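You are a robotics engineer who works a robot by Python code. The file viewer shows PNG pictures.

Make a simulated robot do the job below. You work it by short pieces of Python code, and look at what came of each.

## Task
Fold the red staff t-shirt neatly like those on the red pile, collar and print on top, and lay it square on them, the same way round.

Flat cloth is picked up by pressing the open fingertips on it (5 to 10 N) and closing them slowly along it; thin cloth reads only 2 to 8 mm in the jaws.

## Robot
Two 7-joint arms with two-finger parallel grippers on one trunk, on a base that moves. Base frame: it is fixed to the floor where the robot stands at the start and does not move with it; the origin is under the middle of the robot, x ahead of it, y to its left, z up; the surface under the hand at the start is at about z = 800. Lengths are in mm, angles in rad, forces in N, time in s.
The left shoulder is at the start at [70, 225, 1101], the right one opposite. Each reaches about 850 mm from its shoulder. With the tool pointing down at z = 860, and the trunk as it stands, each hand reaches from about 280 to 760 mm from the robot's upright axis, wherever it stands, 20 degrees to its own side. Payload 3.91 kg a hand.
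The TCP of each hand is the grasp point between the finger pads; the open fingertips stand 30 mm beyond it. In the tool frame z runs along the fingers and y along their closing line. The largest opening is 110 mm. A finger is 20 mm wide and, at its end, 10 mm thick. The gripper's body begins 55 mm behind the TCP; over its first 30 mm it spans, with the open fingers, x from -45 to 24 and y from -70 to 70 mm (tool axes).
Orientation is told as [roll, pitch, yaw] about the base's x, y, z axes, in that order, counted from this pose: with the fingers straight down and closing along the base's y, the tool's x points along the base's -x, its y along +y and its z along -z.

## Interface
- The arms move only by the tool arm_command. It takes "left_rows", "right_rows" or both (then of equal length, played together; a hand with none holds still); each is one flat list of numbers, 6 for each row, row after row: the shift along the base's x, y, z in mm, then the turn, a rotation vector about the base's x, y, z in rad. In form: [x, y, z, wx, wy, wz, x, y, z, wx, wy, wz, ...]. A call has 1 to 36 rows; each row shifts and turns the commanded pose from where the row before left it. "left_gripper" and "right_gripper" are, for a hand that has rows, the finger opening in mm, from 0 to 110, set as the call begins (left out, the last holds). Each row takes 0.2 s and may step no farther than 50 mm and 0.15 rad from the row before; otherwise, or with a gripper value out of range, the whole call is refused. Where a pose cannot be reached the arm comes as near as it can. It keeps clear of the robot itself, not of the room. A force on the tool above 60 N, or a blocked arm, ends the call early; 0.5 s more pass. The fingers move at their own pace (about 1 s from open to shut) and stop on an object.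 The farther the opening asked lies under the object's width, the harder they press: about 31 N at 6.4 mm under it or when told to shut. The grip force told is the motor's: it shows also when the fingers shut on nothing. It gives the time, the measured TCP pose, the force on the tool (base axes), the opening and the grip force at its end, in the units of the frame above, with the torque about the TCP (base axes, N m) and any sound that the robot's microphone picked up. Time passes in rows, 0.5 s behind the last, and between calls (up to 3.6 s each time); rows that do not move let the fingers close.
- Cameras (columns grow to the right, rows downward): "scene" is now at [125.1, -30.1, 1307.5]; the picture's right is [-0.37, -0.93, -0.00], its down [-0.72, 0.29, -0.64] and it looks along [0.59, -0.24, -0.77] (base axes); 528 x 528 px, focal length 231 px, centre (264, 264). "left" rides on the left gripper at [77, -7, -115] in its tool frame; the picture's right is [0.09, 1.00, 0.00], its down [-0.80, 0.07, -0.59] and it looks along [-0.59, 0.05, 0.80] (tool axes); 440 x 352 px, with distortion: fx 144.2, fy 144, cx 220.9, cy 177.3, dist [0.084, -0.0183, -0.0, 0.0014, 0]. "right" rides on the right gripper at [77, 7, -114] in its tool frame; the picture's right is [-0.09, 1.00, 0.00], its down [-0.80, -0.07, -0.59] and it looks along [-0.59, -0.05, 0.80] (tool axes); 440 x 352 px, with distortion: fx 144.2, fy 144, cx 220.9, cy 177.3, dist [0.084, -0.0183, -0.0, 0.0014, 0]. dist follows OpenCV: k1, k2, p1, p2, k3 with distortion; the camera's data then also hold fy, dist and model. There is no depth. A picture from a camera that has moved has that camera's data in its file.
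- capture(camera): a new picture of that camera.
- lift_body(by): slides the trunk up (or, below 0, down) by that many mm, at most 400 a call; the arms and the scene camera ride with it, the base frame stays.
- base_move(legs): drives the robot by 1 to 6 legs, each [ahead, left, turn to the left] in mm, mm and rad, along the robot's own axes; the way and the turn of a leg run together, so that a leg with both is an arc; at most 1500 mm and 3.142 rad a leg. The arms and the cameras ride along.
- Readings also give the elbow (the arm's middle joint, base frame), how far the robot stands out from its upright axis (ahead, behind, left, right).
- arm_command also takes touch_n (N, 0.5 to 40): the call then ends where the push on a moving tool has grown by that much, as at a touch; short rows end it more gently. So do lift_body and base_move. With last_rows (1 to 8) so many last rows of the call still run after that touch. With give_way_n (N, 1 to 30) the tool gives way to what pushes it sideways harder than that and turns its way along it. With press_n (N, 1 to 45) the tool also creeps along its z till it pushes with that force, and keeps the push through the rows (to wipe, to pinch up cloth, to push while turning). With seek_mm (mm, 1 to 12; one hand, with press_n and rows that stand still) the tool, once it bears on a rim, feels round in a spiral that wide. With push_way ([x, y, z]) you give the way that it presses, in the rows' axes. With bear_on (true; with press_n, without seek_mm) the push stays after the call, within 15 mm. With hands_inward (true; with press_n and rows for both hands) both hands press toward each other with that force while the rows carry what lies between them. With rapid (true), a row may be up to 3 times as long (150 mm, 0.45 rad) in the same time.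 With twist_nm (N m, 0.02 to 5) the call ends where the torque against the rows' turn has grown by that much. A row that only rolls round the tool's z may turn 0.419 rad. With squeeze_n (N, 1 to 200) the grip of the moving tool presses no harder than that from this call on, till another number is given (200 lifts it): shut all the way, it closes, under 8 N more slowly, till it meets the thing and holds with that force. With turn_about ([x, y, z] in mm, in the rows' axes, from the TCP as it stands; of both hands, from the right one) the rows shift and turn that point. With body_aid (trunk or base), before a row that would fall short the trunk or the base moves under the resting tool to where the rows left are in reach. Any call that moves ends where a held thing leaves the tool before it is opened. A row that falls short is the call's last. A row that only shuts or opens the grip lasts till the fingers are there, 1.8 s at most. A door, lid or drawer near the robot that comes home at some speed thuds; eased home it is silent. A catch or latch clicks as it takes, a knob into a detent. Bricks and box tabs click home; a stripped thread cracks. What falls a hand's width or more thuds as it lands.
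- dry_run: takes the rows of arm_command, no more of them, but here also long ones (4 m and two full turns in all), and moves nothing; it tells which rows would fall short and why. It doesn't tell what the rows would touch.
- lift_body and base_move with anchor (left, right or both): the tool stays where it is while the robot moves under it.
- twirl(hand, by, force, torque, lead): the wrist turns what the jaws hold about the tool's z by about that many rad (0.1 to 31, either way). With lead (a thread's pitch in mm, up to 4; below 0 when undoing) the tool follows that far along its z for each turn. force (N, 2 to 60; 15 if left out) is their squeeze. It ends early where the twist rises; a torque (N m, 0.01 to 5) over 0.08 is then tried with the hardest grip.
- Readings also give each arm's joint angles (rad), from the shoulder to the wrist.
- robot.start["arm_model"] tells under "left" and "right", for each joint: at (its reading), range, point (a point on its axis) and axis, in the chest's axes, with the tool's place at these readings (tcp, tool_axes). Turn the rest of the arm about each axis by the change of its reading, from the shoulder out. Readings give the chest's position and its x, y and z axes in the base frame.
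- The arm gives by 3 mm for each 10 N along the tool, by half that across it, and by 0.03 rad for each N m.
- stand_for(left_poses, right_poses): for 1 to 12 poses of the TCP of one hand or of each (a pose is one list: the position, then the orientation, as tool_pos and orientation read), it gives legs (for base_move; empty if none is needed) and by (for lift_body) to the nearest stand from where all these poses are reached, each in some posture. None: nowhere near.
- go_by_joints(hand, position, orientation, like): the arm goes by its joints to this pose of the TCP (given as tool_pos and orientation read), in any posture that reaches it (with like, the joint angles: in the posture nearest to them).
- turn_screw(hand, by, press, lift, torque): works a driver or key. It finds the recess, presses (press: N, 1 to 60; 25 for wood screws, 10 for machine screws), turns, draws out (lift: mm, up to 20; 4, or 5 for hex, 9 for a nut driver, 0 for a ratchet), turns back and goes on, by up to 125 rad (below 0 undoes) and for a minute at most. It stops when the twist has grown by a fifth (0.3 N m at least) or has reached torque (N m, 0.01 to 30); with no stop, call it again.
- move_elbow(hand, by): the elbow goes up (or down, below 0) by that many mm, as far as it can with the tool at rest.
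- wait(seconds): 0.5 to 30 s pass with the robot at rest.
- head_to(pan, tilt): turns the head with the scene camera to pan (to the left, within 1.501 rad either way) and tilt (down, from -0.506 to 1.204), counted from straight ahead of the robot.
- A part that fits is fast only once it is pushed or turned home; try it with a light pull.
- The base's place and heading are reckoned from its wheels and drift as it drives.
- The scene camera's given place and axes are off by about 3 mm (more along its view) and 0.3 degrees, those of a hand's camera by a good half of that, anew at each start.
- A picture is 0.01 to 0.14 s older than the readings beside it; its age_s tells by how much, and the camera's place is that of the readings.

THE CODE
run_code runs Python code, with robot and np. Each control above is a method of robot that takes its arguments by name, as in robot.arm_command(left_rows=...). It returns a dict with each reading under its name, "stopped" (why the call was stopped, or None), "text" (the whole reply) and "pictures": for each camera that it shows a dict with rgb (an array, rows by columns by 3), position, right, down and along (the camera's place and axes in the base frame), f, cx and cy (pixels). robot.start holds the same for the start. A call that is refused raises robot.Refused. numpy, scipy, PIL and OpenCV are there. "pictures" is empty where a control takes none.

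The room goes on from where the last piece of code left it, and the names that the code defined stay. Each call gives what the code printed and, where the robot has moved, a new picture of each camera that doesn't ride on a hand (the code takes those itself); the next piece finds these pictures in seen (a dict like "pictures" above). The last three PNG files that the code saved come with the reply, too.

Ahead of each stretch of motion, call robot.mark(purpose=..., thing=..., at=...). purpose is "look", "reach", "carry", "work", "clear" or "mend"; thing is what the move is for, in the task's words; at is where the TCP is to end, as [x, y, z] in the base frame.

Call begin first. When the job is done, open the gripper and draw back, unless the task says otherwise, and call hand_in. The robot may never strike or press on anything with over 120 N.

Request:
begin()

```text
The code runs in /workdir/runs/start0.
time_s: 0.0
left_tool_pos: [374.4, 31.1, 1034.5]
left_orientation: [0.002, 0.0, 0.002]
left_contact_force: [0.0, 0.0, 0.0]
left_wrist_torque: [0.0, 0.0, 0.0]
left_finger_gap: 110.0
left_finger_force: 0.1
left_joint angles: [2.866, 0.185, -2.292, 2.035, -0.606, 0.969, -2.843]
left_elbow: [164.0, 265.0, 1384.0]
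right_tool_pos: [400.2, -319.3, 1042.5]
right_orientation: [0.002, 0.0, 0.0]
right_contact_force: [0.0, 0.0, 0.0]
right_wrist_torque: [0.0, 0.0, 0.0]
right_finger_gap: 110.0
right_finger_force: 0.0
right_joint angles: [-0.119, 2.393, 0.387, 2.011, -1.309, 0.803, 2.342]
right_elbow: [115.0, -424.0, 1323.0]
trunk travel left (down, up): [-596.0, 344.0]
robot x, y, heading: [-1.6, 0.0, -0.002]
stands out: [450.0, 260.0, 340.0, 500.0]
chest position: [3.2, -1.3, 1101.1]
chest axes: [[1.0, 0.0, -0.0029], [0.0, 1.0, 0.0012], [0.0029, -0.0012, 1.0]]
head pan, tilt: [-0.38, 0.878]
at 0 s; pictures: scene
```

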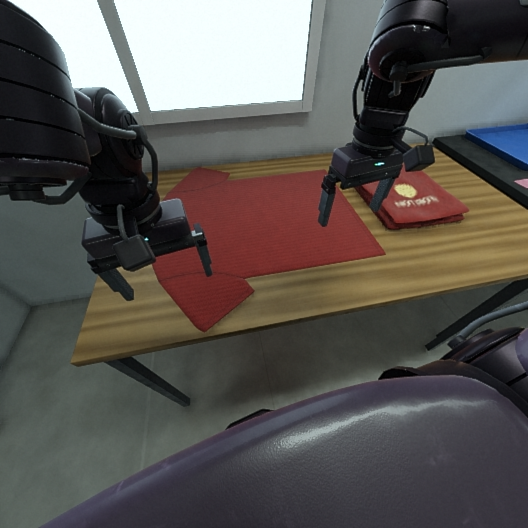

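```python
from PIL import Image
import cv2, json
print(robot.start.keys())
print(robot.start['arm_model'])
pics={}
for c in ['scene','left','right']:
    r=robot.capture(camera=c)
    p=r['pictures'][c]; pics[c]=p
    print(c,{k:v for k,v in p.items() if k!='rgb'})
    im=Image.fromarray(p['rgb']); im=im.resize((im.width*2,im.height*2),Image.LANCZOS); im.save(c+'.png')
```

```text
dict_keys(['stopped', 'text', 'time_s', 'left_tool_pos', 'left_orientation', 'left_contact_force', 'left_wrist_torque', 'left_finger_gap', 'left_finger_force', 'left_joint angles', 'left_elbow', 'right_tool_pos', 'right_orientation', 'right_contact_force', 'right_wrist_torque', 'right_finger_gap', 'right_finger_force', 'right_joint angles', 'right_elbow', 'trunk travel left (down, up)', 'robot x, y, heading', 'stands out', 'chest position', 'chest axes', 'head pan, tilt', 'pictures', 'arm_model'])
{'left': {'at': [2.86653, 0.18466, -2.29179, 2.03488, -0.60528, 0.96831, -2.84314], 'range': [[-1.15192, 2.96706], [-0.40143, 2.56563], [-2.56563, 2.56563], [0.03491, 2.51327], [-1.46608, 1.46608], [-2.00713, 2.00713], [-3.00197, 3.00197]], 'point': [[66.8, 156.4, 0.2], [66.8, 226.4, 0.1], [90.6, 243.0, 85.3], [159.5, 267.0, 283.2], [308.0, 51.9, 167.9], [367.3, 33.8, 125.7], [367.6, 33.7, 70.7]], 'axis': [[0.0, -1.0, 0.0012], [-0.9632, 0.0003, 0.2688], [-0.2643, -0.1848, -0.9466], [0.691, 0.6485, -0.3195], [-0.5375, 0.1653, -0.8269], [0.2932, 0.956, 0.0006], [-0.0052, 0.001, 1.0]], 'slides': [False, False, False, False, False, False, False], 'tcp': [368.3, 33.6, -64.3], 'tool_axes': [[-1.0, -0.0009, -0.0052], [-0.0009, 1.0, -0.001], [0.0052, -0.001, -1.0]]}, 'right': {'at': [-0.11816, 2.39337, 0.38746, 2.01097, -1.30847, 0.80338, 2.34293], 'range': [[-1.15192, 2.96706], [-0.40143, 2.56563], [-2.56563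, 2.56563], [0.03491, 2.51327], [-1.46608, 1.46608], [-2.00713, 2.00713], [-3.00197, 3.00197]], 'point': [[66.8, -153.6, 0.6], [66.8, -223.6, 0.7], [74.4, -284.8, 66.3], [111.1, -421.9, 222.3], [355.2, -277.9, 186.5], [393.1, -316.6, 134.7], [393.4, -316.7, 79.7]], 'axis': [[0.0, -1.0, 0.0012], [-0.9934, 0.0001, 0.115], [0.0843, -0.6794, 0.7289], [-0.3028, 0.6794, 0.6683], [0.4808, -0.4966, 0.7227], [0.7162, 0.6979, 0.0032], [0.0052, -0.0009, -1.0]], 'slides': [False, False, False, False, False, False, False], 'tcp': [394.1, -316.8, -55.3], 'tool_axes': [[-1.0, -0.0004, -0.0052], [-0.0004, 1.0, -0.0009], [0.0052, -0.0009, -1.0]]}}
scene {'position': array([ 125.1,  -30.1, 1307.5]), 'right': array([-3.706e-01, -9.288e-01, -1.000e-04]), 'down': array([-0.7163,  0.2859, -0.6366]), 'along': array([ 0.5913, -0.2359, -0.7712]), 'f': 230.7, 'cx': 264.0, 'cy': 264.0, 'age_s': 0.037}
left {'position': array([ 297. ,   25.2, 1149.7]), 'right': array([-9.050e-02,  9.959e-01, -1.000e-04]), 'down': array([0.8007, 0.0728, 0.5946]), 'along': array([ 0.5922,  0.0537, -0.804 ]), 'f': 144.2, 'cx': 220.9, 'cy': 177.3, 'fy': 144.0, 'dist': array([ 0.084 , -0.0183, -0.    ,  0.0014,  0.    ]), 'model': 'radial', 'age_s': 0.025}
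right {'position': array([ 323.7, -312.5, 1156.9]), 'right': array([ 8.600e-02,  9.963e-01, -2.000e-04]), 'down': array([ 0.8011, -0.069 ,  0.5946]), 'along': array([ 0.5923, -0.0513, -0.804 ]), 'f': 144.2, 'cx': 220.9, 'cy': 177.3, 'fy': 144.0, 'dist': array([ 0.084 , -0.0183, -0.    ,  0.0014,  0.    ]), 'model': 'radial', 'age_s': 0.045}
at 0 s; pictures: scene.png, left.png, right.png
```

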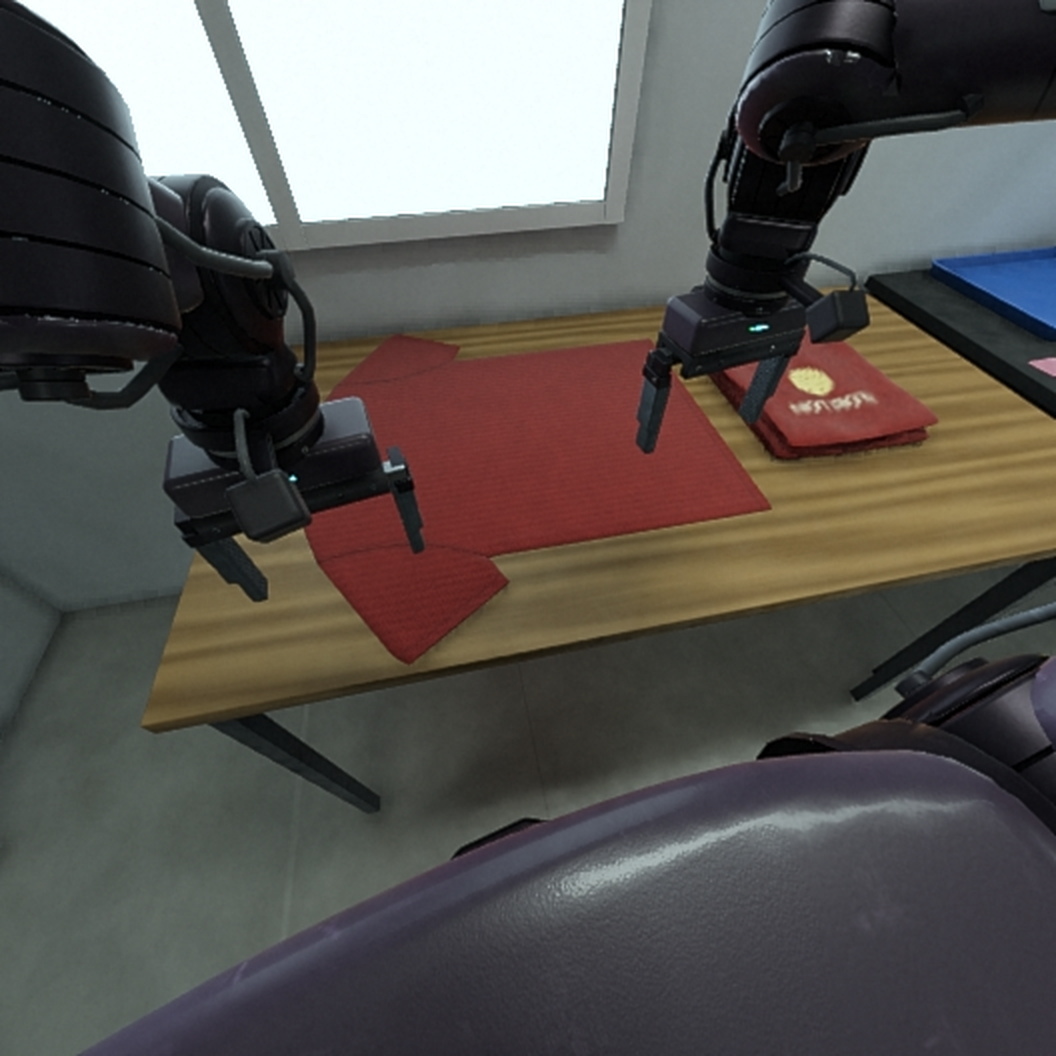

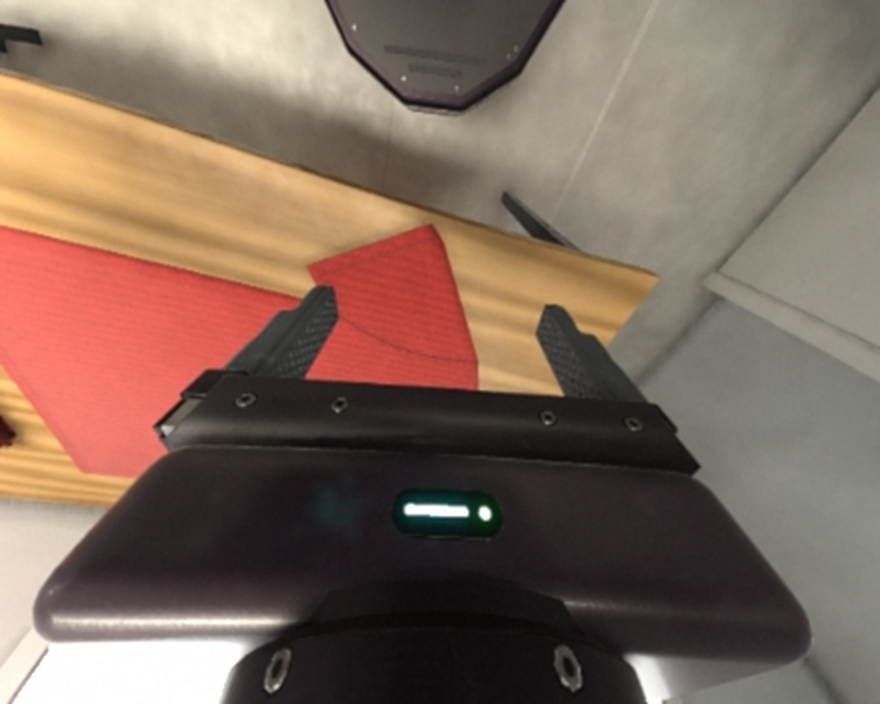

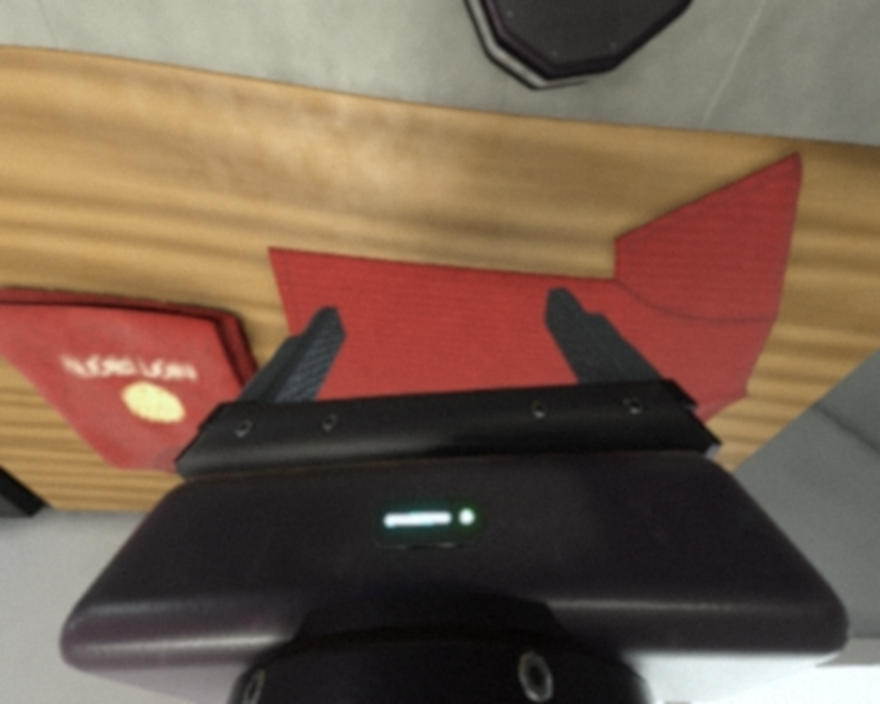

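```python
def proj(p,P):
    P=np.asarray(P,float); d=P-p['position']
    X=d@p['right']; Y=d@p['down']; Z=d@p['along']
    Zs=np.where(Z>1e-3,Z,np.nan)
    x=X/Zs; y=Y/Zs
    if 'dist' in p:
        k1,k2,p1,p2,k3=p['dist']; r2=x*x+y*y
        r2=np.where(r2>3.6,np.nan,r2)
        rad=1+k1*r2+k2*r2*r2+k3*r2**3
        x,y=x*rad+2*p1*x*y+p2*(r2+2*x*x), y*rad+p1*(r2+2*y*y)+2*p2*x*y
    return np.stack([p['cx']+p['f']*x,p['cy']+p.get('fy',p['f'])*y],-1)
def ray(p,u,v):
    if 'dist' in p:
        K=np.array([[p['f'],0,p['cx']],[0,p['fy'],p['cy']],[0,0,1]])
        x,y=cv2.undistortPointsIter(np.array([[[u,v]]],float),K,np.array(p['dist'],float),None,None,(3,100,1e-9))[0,0]
    else:
        x=(u-p['cx'])/p['f']; y=(v-p['cy'])/p['f']
    d=p['along']+x*p['right']+y*p['down']; return d/np.linalg.norm(d)
def back(p,u,v,z=800):
    d=ray(p,u,v); return p['position']+d*(z-p['position'][2])/d[2]
def tri(obs):
    A=np.zeros((3,3));b=np.zeros(3)
    for p,u,v in obs:
        d=ray(p,u,v);M=np.eye(3)-np.outer(d,d);A+=M;b+=M@p['position']
    X=np.linalg.solve(A,b)
    return X,[proj(p,X)-[u,v] for p,u,v in obs]
def ortho(p,z=800,xr=(100,1100),yr=(-1000,400),s=1.0,grid=100,name=None):
    xs=np.arange(xr[1],xr[0],-1/s); ys=np.arange(yr[1],yr[0],-1/s)
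    Xg,Yg=np.meshgrid(xs,ys,indexing='ij')
    uv=proj(p,np.stack([Xg,Yg,np.full_like(Xg,z)],-1))
    uv=np.nan_to_num(uv,nan=-10).astype(np.float32)-0.5
    im=cv2.remap(np.ascontiguousarray(p['rgb']),uv[...,0],uv[...,1],cv2.INTER_CUBIC)
    if grid:
        ov=im.copy()
        for x in range(int(np.ceil(xr[0]/grid))*grid,int(xr[1])+1,grid):
            r=int((xr[1]-x)*s); cv2.line(ov,(0,r),(im.shape[1],r),(0,255,255),1); cv2.putText(im,str(x),(2,r-2),0,0.45,(255,255,255),1); cv2.putText(ov,str(x),(2,r-2),0,0.45,(255,255,255),1)
        for y in range(int(np.ceil(yr[0]/grid))*grid,int(yr[1])+1,grid):
            c=int((yr[1]-y)*s); cv2.line(ov,(c,0),(c,im.shape[0]),(0,255,255),1); cv2.putText(im,str(y),(c+2,12),0,0.45,(255,255,255),1); cv2.putText(ov,str(y),(c+2,12),0,0.45,(255,255,255),1)
        im=cv2.addWeighted(im,0.7,ov,0.3,0)
    if name: Image.fromarray(im).save(name)
    return im
for c in pics: ortho(pics[c],name='o_'+c+'.png')
```

```text
at 0 s; pictures: o_scene.png, o_left.png, o_right.png
```

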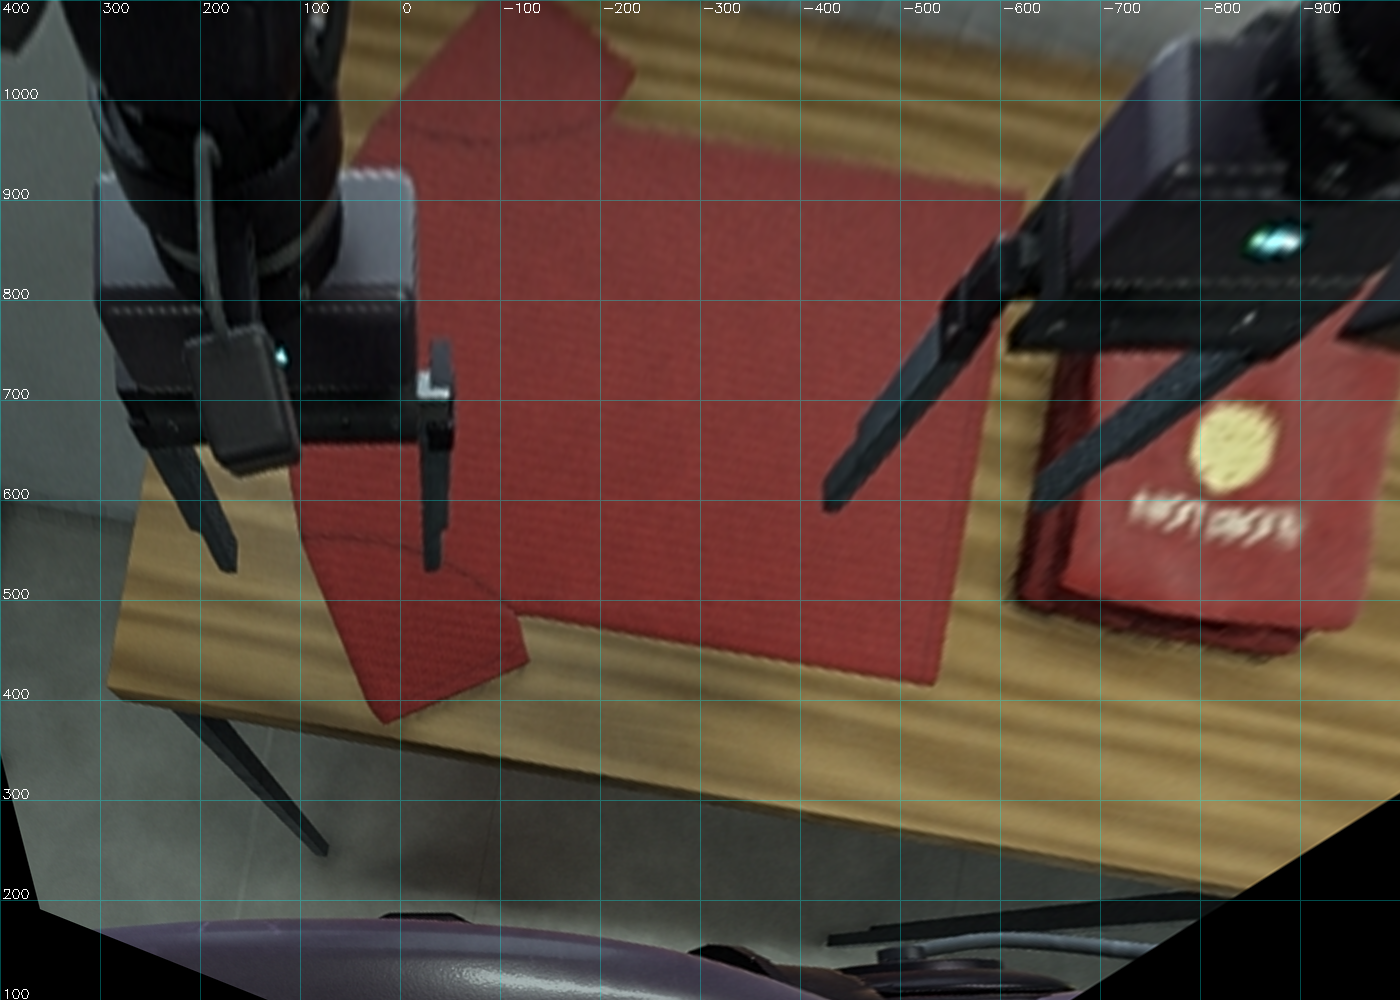

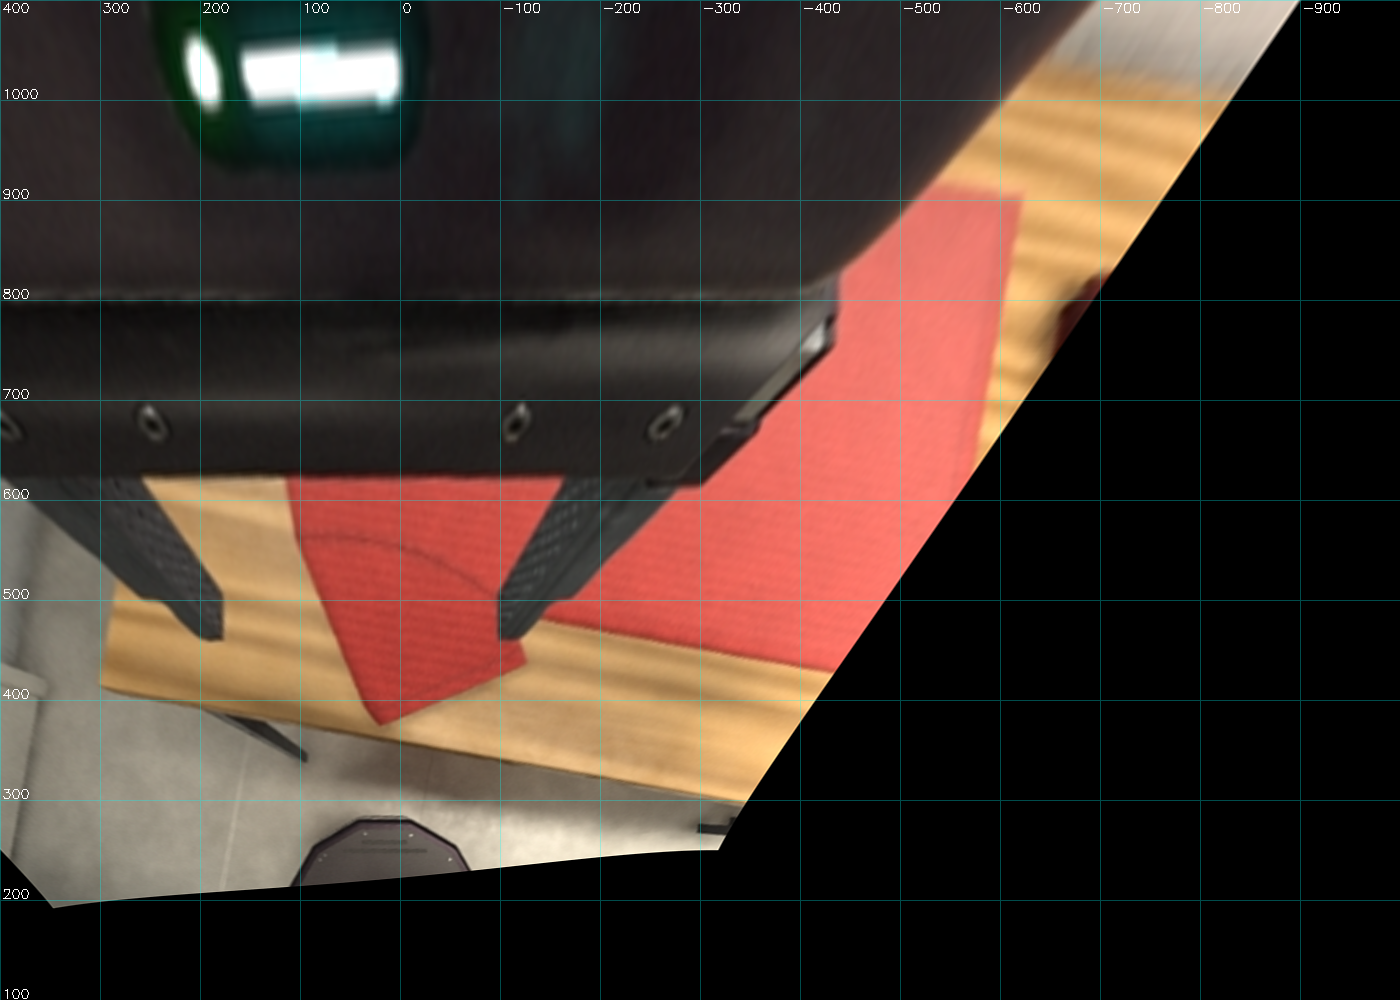

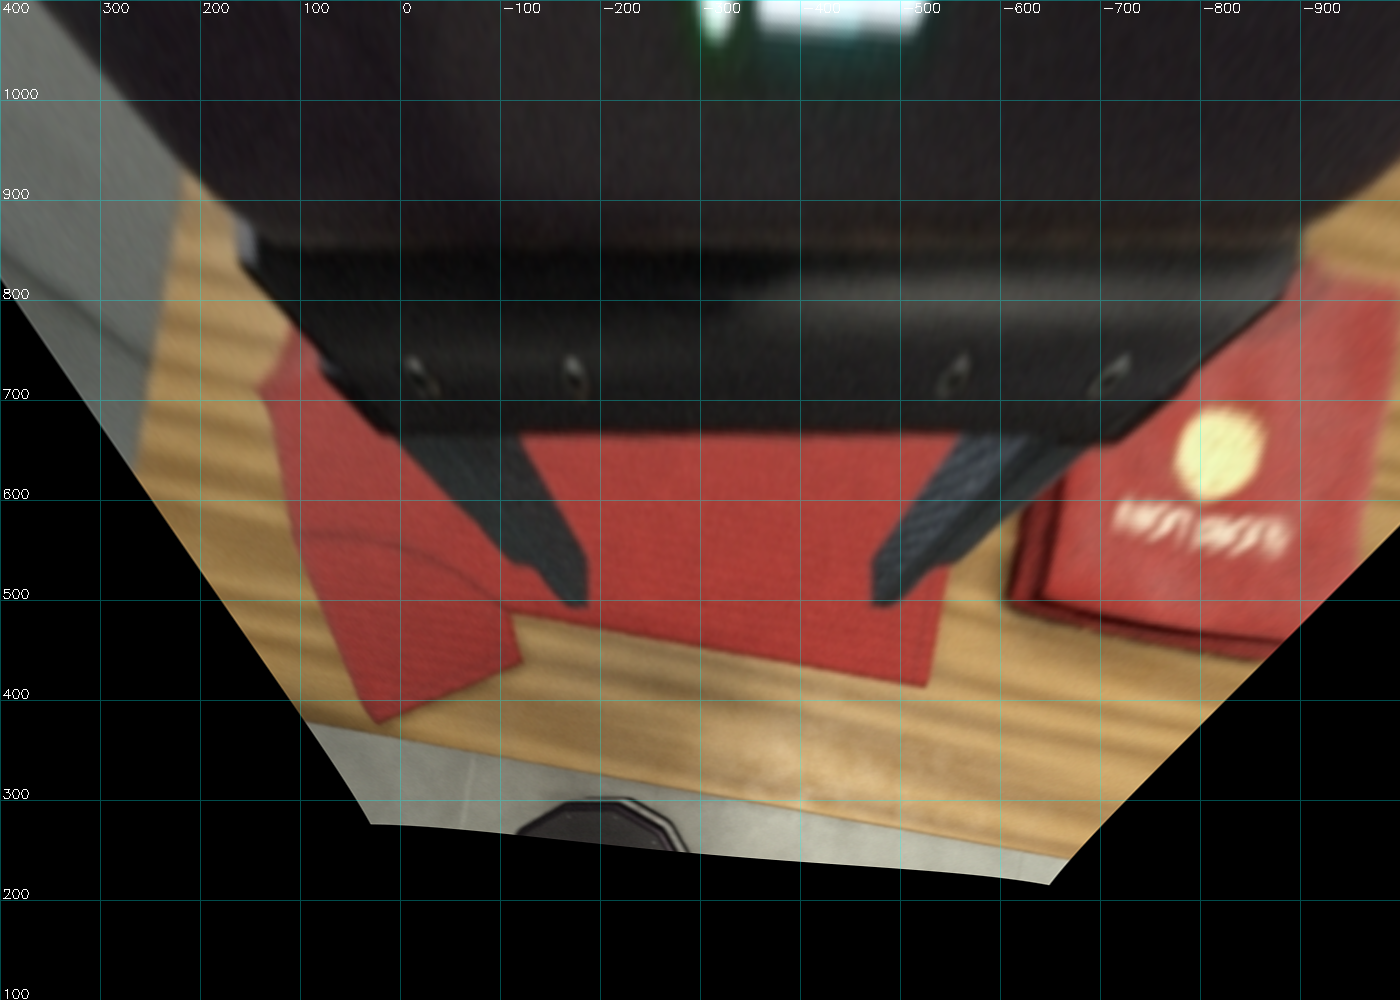

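```python
def avg(c,n=6):
    ps=[robot.capture(camera=c)['pictures'][c] for _ in range(n)]
    p=dict(ps[-1]); p['rgb']=np.mean([q['rgb'].astype(float) for q in ps],0).round().astype(np.uint8); return p
def crop(p,box,k,name,ticks=10):
    im=Image.fromarray(p['rgb']).crop(box); im=im.resize((im.width*k,im.height*k),Image.BICUBIC); a=np.array(im)
    for u in range((box[0]//ticks+1)*ticks,box[2],ticks):
        c=(u-box[0])*k; cv2.line(a,(c,0),(c,8),(0,255,255),1); cv2.putText(a,str(u),(c-12,20),0,0.4,(0,255,255),1)
    for v in range((box[1]//ticks+1)*ticks,box[3],ticks):
        r=(v-box[1])*k; cv2.line(a,(0,r),(8,r),(0,255,255),1); cv2.putText(a,str(v),(10,r+4),0,0.4,(0,255,255),1)
    Image.fromarray(a).save(name)
P0={c:avg(c) for c in ['scene','left','right']}
crop(P0['scene'],(340,150,490,250),8,'a.png')
crop(P0['right'],(0,125,150,255),8,'b.png')
crop(P0['scene'],(130,150,400,345),5,'c.png')
```

```text
at 0 s; pictures: a.png, b.png, c.png
```

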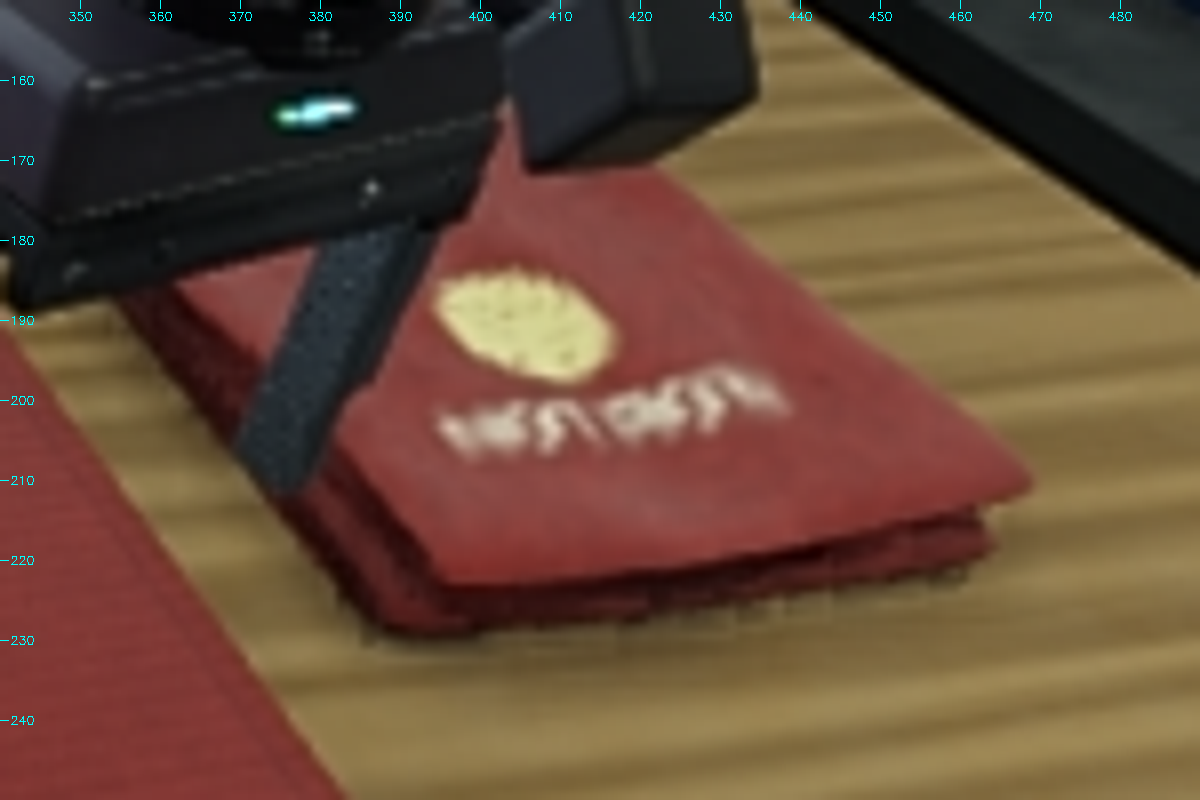

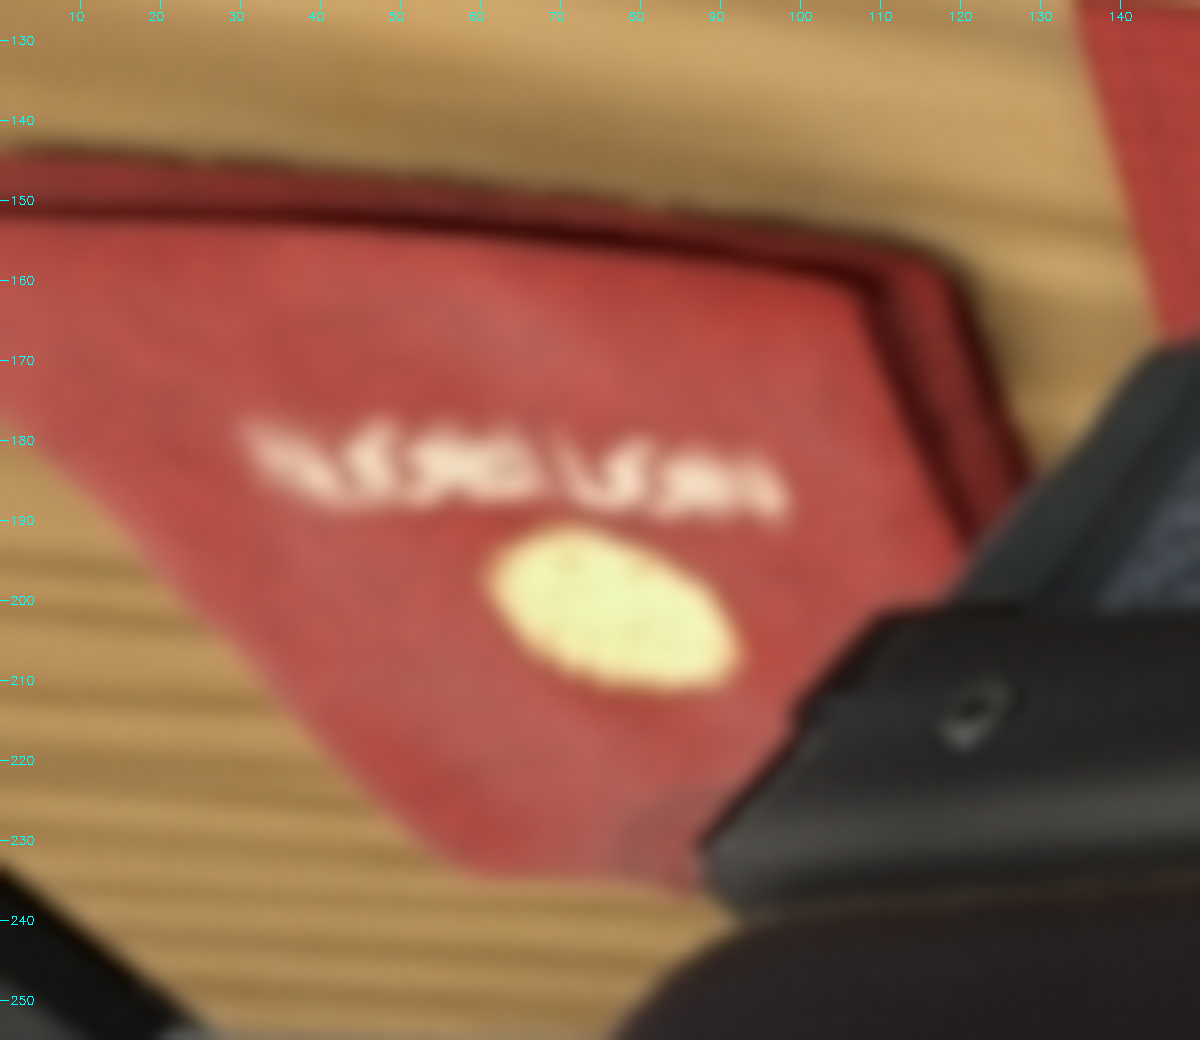

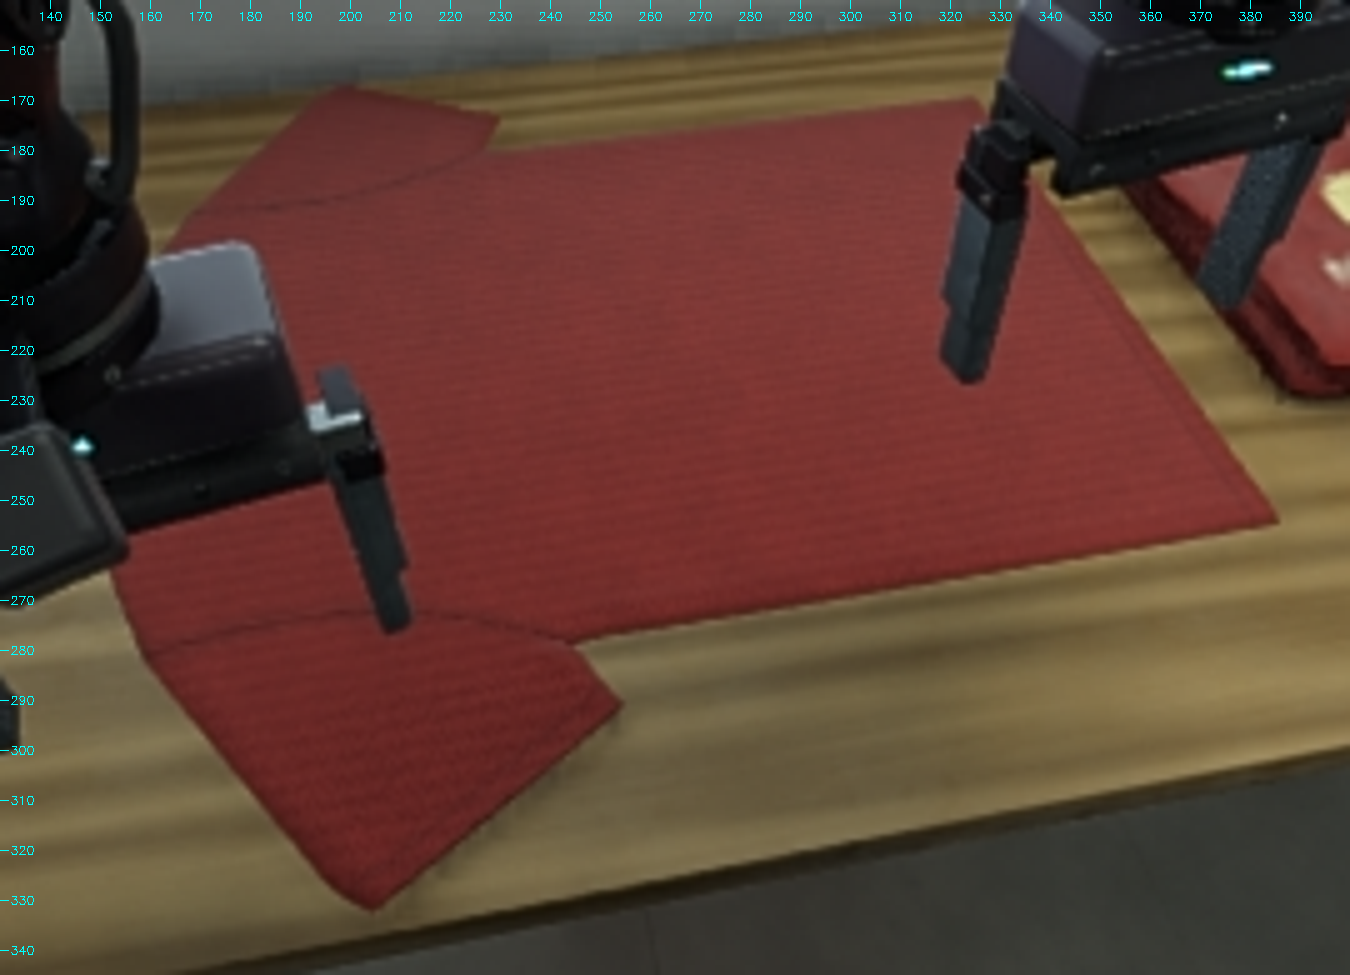

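```python
S,L,R=P0['scene'],P0['left'],P0['right']
print('logo',tri([(S,405.6,190.5),(R,76.7,201.2)]))
print('pile NL top',tri([(S,395.5,223),(R,107,161)]))
print('hem near',tri([(S,385.7,254.3),(R,134.5,123.5)]))
print('sleeve tip',tri([(S,205,332),(R,399,76),(L,216,112)]))
print('sleeve low',tri([(S,254.5,291),(R,307.5,119.5),(L,153.5,133.5)]))
print('table corner',tri([(S,70.5,362),(L,329.5,137)]))
pts={'hemN':(385.7,254.3),'hemF':(325,169.5),'pitN':(244.5,278.7),'pitF':(226,180.5),'slN_tip':(205,332),'slN_low':(254.5,291),'slF_tip':(200,167.3),'slF_low':(230,173.3),'shN':(159.5,281.5),'shF':(168.5,192.7)}
B={k:back(S,*v,z=802) for k,v in pts.items()}
for a,b in [('hemN','pitN'),('hemF','pitF'),('hemN','hemF'),('shN','shF'),('slN_tip','slF_tip')]:
    d=B[b]-B[a]; print(a,b,np.linalg.norm(d).round(1),np.degrees(np.arctan2(d[1],d[0])).round(2))
e1=back(S,70.5,362);e2=back(S,527,278);print(e1,e2,np.degrees(np.arctan2(*(e1-e2)[[1,0]])))
TH=np.radians(-10.2)
U=np.array([np.cos(TH),np.sin(TH),0]);W=np.array([-np.sin(TH),np.cos(TH),0]);Z=np.array([0,0,1.])
def uw(P): return np.array([P@U,P@W,P[2]])
def xy(u,w,z): return u*U+w*W+z*Z
for k in B: print(k,uw(B[k]).round())
print(uw(e1),uw(e2))
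for z in (830,840,850):
    print(z,[uw(back(S,*q,z=z)).round() for q in [(395.5,223),(469,211),(362,185)]],[uw(back(R,*q,z=z)).round() for q in [(107,161),(58,235),(2,180),(87,237)]])
print([uw(back(S,*q,z=803)).round() for q in [(388,230),(464,219),(354,187)]])
```

```text
logo (array([ 574.97566383, -710.32559931,  875.91966614]), [array([-0.28576518, -0.01978671]), array([-0.45719487, -0.09088227])])
pile NL top (array([ 478.17785546, -595.94458906,  850.4027422 ]), [array([-0.42204324, -0.07365485]), array([-0.60645378, -0.26427725])])
hem near (array([ 407.12056746, -515.70812943,  816.31069733]), [array([-0.58155648, -0.1398845 ]), array([-0.74979745, -0.49946909])])
sleeve tip (array([374.49242625,  18.31055253, 804.42402973]), [array([-1.46345879,  0.44113508]), array([-0.23906637, -0.44889868]), array([-1.33431556,  0.21517273])])
sleeve low (array([ 436.31554278, -125.61456271,  804.58686929]), [array([-0.81328832,  0.13875147]), array([-0.34559693, -0.23072378]), array([-0.73914836,  0.01953829])])
table corner (array([402.22559726, 278.01506717, 825.04988586]), [array([-0.14134375, -0.03545988]), array([-0.0977331 , -0.07289274])])
hemN pitN 420.2 80.4
hemF pitF 424.9 80.1
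hemN hemF 498.4 -10.61
shN shF 422.0 -10.15
slN_tip slF_tip 759.9 -10.89
[416.41345161 293.72329427 800.        ] [ 203.63880256 -830.49355466  800.        ] 79.28269593475326
hemN [ 502. -449.  802.]
hemF [1000. -453.  802.]
pitN [497. -29. 802.]
pitF [998. -28. 802.]
slN_tip [367.  81. 802.]
slN_low [453. -49. 802.]
slF_tip [1127.   72.  802.]
slF_low [1051.  -50.  802.]
shN [534. 195. 802.]
shF [956. 195. 802.]
[357.81837689 362.82164412 800.        ] [ 347.48815056 -781.30678447  800.        ]
830 [array([ 596., -525.,  830.]), array([ 602., -797.,  830.]), array([ 817., -522.,  830.])] [array([ 590., -517.,  830.]), array([ 929., -794.,  830.]), array([ 676., -800.,  830.]), array([ 938., -703.,  830.])]
840 [array([ 586., -514.,  840.]), array([ 592., -781.,  840.]), array([ 802., -512.,  840.])] [array([ 584., -509.,  840.]), array([ 912., -777.,  840.]), array([ 667., -783.,  840.]), array([ 921., -689.,  840.])]
850 [array([ 576., -503.,  850.]), array([ 582., -764.,  850.]), array([ 788., -501.,  850.])] [array([ 577., -501.,  850.]), array([ 895., -761.,  850.]), array([ 658., -766.,  850.]), array([ 904., -675.,  850.])]
[array([ 596., -512.,  803.]), array([ 594., -793.,  803.]), array([ 849., -514.,  803.])]
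at 0 s; pictures: none, as the robot has not moved
```

```python
from scipy.spatial.transform import Rotation as Rot
from scipy.optimize import least_squares
AM=robot.start['arm_model']
R0=np.diag([-1.,1,-1])
def ori2R(o): return Rot.from_euler('xyz',o).as_matrix()@R0
def R2ori(R): return Rot.from_matrix(R@R0.T).as_euler('xyz')
def fk(h,q):
    m=AM[h]; Rm=np.eye(3); t=np.zeros(3); pts=[]
    for i in range(7):
        a=np.array(m['axis'][i]); a=a/np.linalg.norm(a); p=np.array(m['point'][i])
        pts.append(Rm@p+t)
        Ri=Rot.from_rotvec(a*(q[i]-m['at'][i])).as_matrix()
        t=t+Rm@(p-Ri@p); Rm=Rm@Ri
    return Rm@np.array(m['tcp'])+t, Rm@np.array(m['tool_axes']).T, np.array(pts)
def chest_of(u,w,hd,z):  # robot axis in table frame, heading rel. to table
    Rc=Rot.from_euler('z',TH+hd).as_matrix()
    return xy(u,w,z)+Rc@np.array([4.8,-1.3,0]),Rc
def ik(h,P,Rt,chest,q0,wq=0.5):
    c,Rc=chest; Pl=Rc.T@(P-c); Rl=Rc.T@Rt
    rg=np.array(AM[h]['range']); q0=np.clip(q0,rg[:,0]+.021,rg[:,1]-.021)
    def f(q):
        p,Rr,_=fk(h,q)
        return np.r_[p-Pl,300*Rot.from_matrix(Rr@Rl.T).as_rotvec(),wq*(q-q0)]
    s=least_squares(f,q0,bounds=(rg[:,0]+.02,rg[:,1]-.02))
    p,Rr,pts=fk(h,s.x)
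    return s.x,np.linalg.norm(s.fun[:6]),(Rc@pts.T).T+c
def toolR(yaw,pitch=0,roll=0):
    # yaw about z, then lean about table axes: pitch>0 = fingers point to -u ; all in table frame
    return Rot.from_euler('z',TH).as_matrix()@Rot.from_euler('x',roll).as_matrix()@Rot.from_euler('y',pitch).as_matrix()@Rot.from_euler('z',yaw).as_matrix()@R0
st=robot.start
qL=np.array(st['left_joint angles']);qR=np.array(st['right_joint angles'])
np.set_printoptions(precision=2,suppress=True,linewidth=160)
for h,q in (('left',qL),('right',qR)):
    pts=fk(h,q)[2]; print(np.linalg.norm(pts[3]-pts[1]),np.linalg.norm(pts[5]-pts[3]))
rng=np.random.default_rng(0)
for h,path in (('left',[(412,70,832),(200,70,900),(400,70,1010),(580,70,850)]),('right',[(535,-430,832),(320,-430,870),(390,-430,900),(470,-430,850)])):
  for yaw in (np.pi/2,-np.pi/2):
    ch=chest_of(-30,-180,0,1101)
    rg=np.array(AM[h]['range']); sols=[]
    for k in range(14):
        q0=rng.uniform(rg[:,0],rg[:,1]) if k else (qL if h=='left' else qR)
        q,e,pts=ik(h,xy(*path[0]),toolR(yaw),ch,q0,0.05)
        if e<1: sols.append((k,q,uw(pts[3])))
    print(h,yaw)
    for s in sols: print('  ',*s)
```

```text
300.64474032639515 349.788202644663
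300.6525249525956 313.4708635384594
left 1.5707963267948966
   0 [ 2.29  0.73 -2.55  2.   -0.97  0.3  -2.05] [ 224.77  238.   1241.19]
   6 [-1.01  2.28  0.83  1.97 -1.17  0.22 -2.12] [ 224.26  262.43 1200.09]
   7 [ 1.76  0.97 -1.82  1.93 -1.45  0.07 -2.2 ] [ 223.58  282.55 1130.87]
   8 [ 1.76  0.97 -1.82  1.93 -1.45  0.07 -2.2 ] [ 223.58  282.55 1130.87]
   11 [-0.74  2.55  0.41  2.02 -0.77  0.37 -1.97] [ 225.39  207.   1275.47]
left -1.5707963267948966
   6 [ 2.29  0.73 -2.55  2.   -0.97  0.3   1.09] [ 224.74  238.03 1241.19]
   12 [ 1.76  0.98 -1.82  1.93 -1.45  0.07  0.94] [ 223.54  282.57 1130.87]
right 1.5707963267948966
   5 [ 1.69  0.66 -1.8   1.31 -1.45  0.14  0.65] [ 289.01 -573.56 1128.67]
   7 [ 2.07 -0.38  2.46  1.46  0.93  0.53  2.1 ] [ 297.42 -304.73 1223.76]
   8 [ 2.07 -0.38  2.46  1.46  0.93  0.53  2.1 ] [ 297.42 -304.73 1223.76]
   10 [ 2.11 -0.34  2.55  1.48  0.84  0.57  2.04] [ 295.65 -314.85 1234.85]
   11 [ 2.07 -0.38  2.46  1.46  0.93  0.53  2.1 ] [ 297.42 -304.73 1223.76]
   12 [ 1.69  0.66 -1.8   1.31 -1.45  0.14  0.65] [ 289.01 -573.56 1128.67]
right -1.5707963267948966
   2 [ 2.11 -0.34  2.55  1.48  0.84  0.57 -1.1 ] [ 295.63 -314.83 1234.86]
   3 [ 1.97  0.56 -2.29  1.41 -1.13  0.41 -2.33] [ 287.55 -551.64 1193.12]
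   5 [ 2.07 -0.38  2.46  1.46  0.93  0.53 -1.04] [ 297.4  -304.73 1223.8 ]
   13 [ 2.1   0.46 -2.55  1.46 -0.9   0.55 -2.18] [ 285.71 -526.97 1227.75]
at 0 s; pictures: none, as the robot has not moved
```

```python
def best_ik(h,P,Rt,ch,seeds):
    out=[ik(h,P,Rt,ch,s,0.02) for s in seeds]
    return min(out,key=lambda o:o[1])
seedL=[qL,np.array([2.0,0.2,-2.3,0.8,-0.6,1.0,-2.5]),np.array([2.0,0.2,-2.3,0.8,-0.6,1.0,0.5])]
for zc in (1101,1020,950):
  for tilt in (0,20,35,45):
    t=np.radians(tilt); Rt=toolR(0,-t)
    lo,hi=500,1100
    for _ in range(8):
        m=(lo+hi)/2
        tip=xy(m,250,802); P=tip-30*Rt[:,2]
        q,e,pts=best_ik('left',P,Rt,chest_of(0,0,0,zc),seedL)
        if e<1.0: lo=m;qq=q
        else: hi=m
    print(zc,tilt,lo,qq)
```

```text
1101 0 678.125 [ 1.65  0.05 -2.54  0.35 -1.22  0.93  2.01]
1101 20 778.90625 [ 1.57  0.04 -2.52  0.23 -0.81  0.74  2.25]
1101 35 839.84375 [ 1.48  0.04 -2.55  0.15 -0.51  0.57  2.41]
1101 45 867.96875 [ 1.43  0.05 -2.54  0.14 -0.35  0.41  2.47]
1020 0 668.75 [ 1.81  0.05 -2.54  0.41 -1.41  0.96  1.88]
1020 20 778.90625 [ 1.72  0.04 -2.55  0.27 -0.93  0.82  2.19]
1020 35 844.53125 [ 1.63  0.04 -2.55  0.18 -0.62  0.66  2.36]
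1020 45 877.34375 [ 1.57  0.05 -2.49  0.16 -0.48  0.48  2.38]
950 0 650.0 [ 2.02  0.11 -2.55  0.62 -1.45  0.99  1.91]
950 20 767.1875 [ 1.85  0.04 -2.55  0.29 -1.07  0.88  2.1 ]
950 35 839.84375 [ 1.75  0.04 -2.54  0.2  -0.73  0.72  2.3 ]
950 45 877.34375 [ 1.69  0.04 -2.5   0.17 -0.56  0.56  2.36]
at 0 s; pictures: none, as the robot has not moved
```

```python
def sim(h,q,poses,ch,show=True):
    worst=0;rg=np.array(AM[h]['range'])
    for i,(P,Rt) in enumerate(poses):
        q,e,pts=ik(h,P,Rt,ch,q,1.0); worst=max(worst,e)
        if show and (i%show==0 or i==len(poses)-1): print('   ',h,uw(P).round(),'e%.1f'%e,q,'elbow',uw(pts[3]).round())
    return q,worst
def interp(P0_,R0_,P1,R1,n):
    rv=Rot.from_matrix(R1@R0_.T).as_rotvec()
    return [(P0_+(P1-P0_)*k/n,Rot.from_rotvec(rv*k/n).as_matrix()@R0_) for k in range(1,n+1)]
for (ua,wa,zc) in [(-80,-190,1101)]:
    ch=chest_of(ua,wa,0,zc); print(ua,wa,zc)
    for h,q,path in (('left',qL,[(428,85,832),(195,85,890),(380,85,1010),(570,85,850)]),('right',qR,[(538,-425,832),(300,-425,870),(380,-425,900),(450,-425,850)])):
        p,Rr,_=fk(h,q); P=ch[0]+ch[1]@p; Rr=ch[1]@Rr
        poses=[]
        for w_ in path:
            poses+=interp(P,Rr,xy(*w_),toolR(np.pi/2),8); P,Rr=poses[-1]
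        sim(h,q,poses,ch,4)
```

```text
-80 -190 1101
    left [ 310. -127. 1011.] e0.0 [ 2.82  0.22 -2.37  2.06 -0.64  0.89 -2.74] elbow [  99.   89. 1377.]
    left [377.  -6. 909.] e0.0 [ 2.49  0.47 -2.55  1.98 -0.86  0.56 -2.42] elbow [ 169.  161. 1308.]
    left [399.  85. 839.] e0.0 [ 2.26  0.72 -2.55  1.84 -0.99  0.37 -2.17] elbow [ 181.  225. 1237.]
    left [282.  85. 868.] e0.0 [ 2.51  1.05 -2.55  2.29 -1.22  0.25 -2.08] elbow [  99.  289. 1221.]
    left [218.  85. 905.] e6.0 [ 2.72  1.24 -2.5   2.49 -1.45  0.35 -2.03] elbow [  50.  315. 1193.]
    left [311.  85. 965.] e0.0 [ 2.65  0.97 -2.41  2.15 -1.39  0.52 -2.16] elbow [  89.  275. 1254.]
    left [404.  85. 990.] e0.0 [ 2.51  0.71 -2.4   1.75 -1.34  0.62 -2.32] elbow [ 143.  221. 1282.]
    left [499.  85. 910.] e0.0 [ 2.18  0.5  -2.44  1.35 -1.15  0.63 -2.39] elbow [ 221.  168. 1243.]
    left [570.  85. 850.] e0.0 [ 1.91  0.27 -2.54  0.89 -1.03  0.79 -2.47] elbow [ 273.  105. 1182.]
    right [ 346. -498. 1019.] e0.0 [-0.25  2.43  0.4   1.97 -1.2   0.76  2.22] elbow [  66. -604. 1324.]
    right [ 456. -456.  912.] e0.0 [-0.86  2.55  0.69  1.59 -1.13  0.56  1.45] elbow [ 195. -573. 1257.]
    right [ 508. -425.  837.] e29.2 [-1.13  2.55  0.85  1.46 -1.09  0.4   0.84] elbow [ 229. -571. 1200.]
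    right [ 389. -425.  856.] e0.0 [-1.02  2.36  0.9   1.87 -1.2   0.29  1.02] elbow [ 189. -614. 1210.]
    right [ 310. -425.  874.] e0.0 [-0.9   2.19  0.91  2.19 -1.29  0.25  1.15] elbow [ 145. -650. 1209.]
    right [ 350. -425.  889.] e0.0 [-0.91  2.27  0.93  2.04 -1.29  0.32  1.08] elbow [ 161. -634. 1219.]
    right [ 389. -425.  894.] e0.0 [-0.94  2.36  0.92  1.88 -1.27  0.36  1.  ] elbow [ 179. -615. 1225.]
    right [ 424. -425.  869.] e0.0 [-1.03  2.44  0.9   1.72 -1.21  0.36  0.95] elbow [ 203. -595. 1215.]
    right [ 450. -425.  850.] e0.0 [-1.1   2.51  0.89  1.6  -1.17  0.37  0.91] elbow [ 221. -579. 1206.]
at 0 s; pictures: none, as the robot has not moved
```

```python
last=dict(robot.start)
def rd(r):
    global last
    last={**last,**{k:v for k,v in r.items() if k!='pictures'}}
    s=''
    for h in ('left','right'):
        s+=f"{h}: uw {uw(np.array(last[h+'_tool_pos'])).round(1)} ori {last[h+'_orientation']} F {last[h+'_contact_force']} gap {last[h+'_finger_gap']} gf {last[h+'_finger_force']} q {last[h+'_joint angles']}\n"
    b=last['robot x, y, heading']
    print(s+f"base uw {uw(np.array([b[0],b[1],0]))[:2].round(1)} hd {np.degrees(b[2]-TH):.1f} chest z {last['chest position'][2]} t {last['time_s']} stopped {r.get('stopped')}")
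    return r
def leg_to(u,w,hd):
    x,y,th=last['robot x, y, heading']; T=xy(u,w,0)[:2]; dth=TH+hd-th
    d=Rot.from_euler('z',-th).as_matrix()[:2,:2]@(T-[x,y])
    if abs(dth)>1e-4:
        V=np.array([[np.sin(dth),-(1-np.cos(dth))],[1-np.cos(dth),np.sin(dth)]])/dth
        d=np.linalg.solve(V,d)
    return [float(d[0]),float(d[1]),float(dth)]
leg=leg_to(-70,-200,0);print(leg)
robot.mark(purpose='reach',thing='red staff t-shirt (near sleeve and hem corner)',at=xy(428,85,832).tolist())
r=rd(robot.base_move(legs=[leg])); print(r['text'])
def orthoT(p,z=802,ur=(300,1200),wr=(-900,400),s=1.0,grid=100,name=None,marks=()):
    us=np.arange(ur[1],ur[0],-1/s); ws=np.arange(wr[1],wr[0],-1/s)
    Ug,Wg=np.meshgrid(us,ws,indexing='ij')
    P=Ug[...,None]*U+Wg[...,None]*W+z*Z
    uv=np.nan_to_num(proj(p,P),nan=-10).astype(np.float32)-0.5
    im=cv2.remap(np.ascontiguousarray(p['rgb']),uv[...,0],uv[...,1],cv2.INTER_CUBIC)
    if grid:
        ov=im.copy()
        for x in range(int(np.ceil(ur[0]/grid))*grid,int(ur[1])+1,grid):
            r=int((ur[1]-x)*s); cv2.line(ov,(0,r),(im.shape[1],r),(0,255,255),1)
            for a in (im,ov): cv2.putText(a,str(x),(2,r-2),0,0.45,(255,255,255),1)
        for y in range(int(np.ceil(wr[0]/grid))*grid,int(wr[1])+1,grid):
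            c=int((wr[1]-y)*s); cv2.line(ov,(c,0),(c,im.shape[0]),(0,255,255),1)
            for a in (im,ov): cv2.putText(a,str(y),(c+2,12),0,0.45,(255,255,255),1)
        im=cv2.addWeighted(im,0.75,ov,0.25,0)
    for m in marks: cv2.drawMarker(im,(int((wr[1]-m[1])*s),int((ur[1]-m[0])*s)),(0,255,0),cv2.MARKER_CROSS,10,1)
    if name: Image.fromarray(im).save(name)
    return im
P1={c:avg(c) for c in ['scene','left','right']}
mk=[uw(v) for v in B.values()]
for c in P1: orthoT(P1[c],name='o_'+c+'.png',marks=mk)
```

```text
[-85.82594140821114, -193.17849234922758, -0.1760235837034216]
left: uw [ 302.9 -170.1 1034.4] ori [0.005, 0.0, -0.176] F [0.2, 0.6, -0.2] gap 110.0 gf 0.0 q [2.866, 0.182, -2.292, 2.033, -0.606, 0.969, -2.843]
right: uw [ 329.5 -520.6 1042.4] ori [0.003, 0.0, -0.176] F [0.3, 0.1, 0.2] gap 110.0 gf 0.0 q [-0.117, 2.393, 0.386, 2.009, -1.309, 0.805, 2.34]
base uw [ -72.1 -199.1] hd 0.0 chest z 1101.1 t 2.1 stopped None
time_s: 2.1
left_tool_pos: [268.0, -221.1, 1034.4]
left_orientation: [0.005, 0.0, -0.176]
left_contact_force: [0.2, 0.6, -0.2]
left_wrist_torque: [-0.3, -0.01, -0.03]
left_finger_gap: 110.0
left_finger_force: 0.0
left_joint angles: [2.866, 0.182, -2.292, 2.033, -0.606, 0.969, -2.843]
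left_elbow: [103.0, 47.0, 1384.0]
right_tool_pos: [232.1, -570.7, 1042.4]
right_orientation: [0.003, 0.0, -0.176]
right_contact_force: [0.3, 0.1, 0.2]
right_wrist_torque: [-0.03, 0.04, 0.08]
right_finger_gap: 110.0
right_finger_force: 0.0
right_joint angles: [-0.117, 2.393, 0.386, 2.009, -1.309, 0.805, 2.34]
right_elbow: [-66.0, -622.0, 1322.0]
trunk travel left (down, up): [-596.0, 344.0]
robot x, y, heading: [-106.2, -183.2, -0.178]
stands out: [450.0, 260.0, 330.0, 510.0]
chest position: [-102.8, -187.6, 1101.1]
chest axes: [[0.9845, -0.1754, -0.0023], [0.1754, 0.9845, 0.0024], [0.0019, -0.0027, 1.0]]
head pan, tilt: [-0.38, 0.878]
at 2 s; pictures: scene, o_scene.png, o_left.png, o_right.png
```

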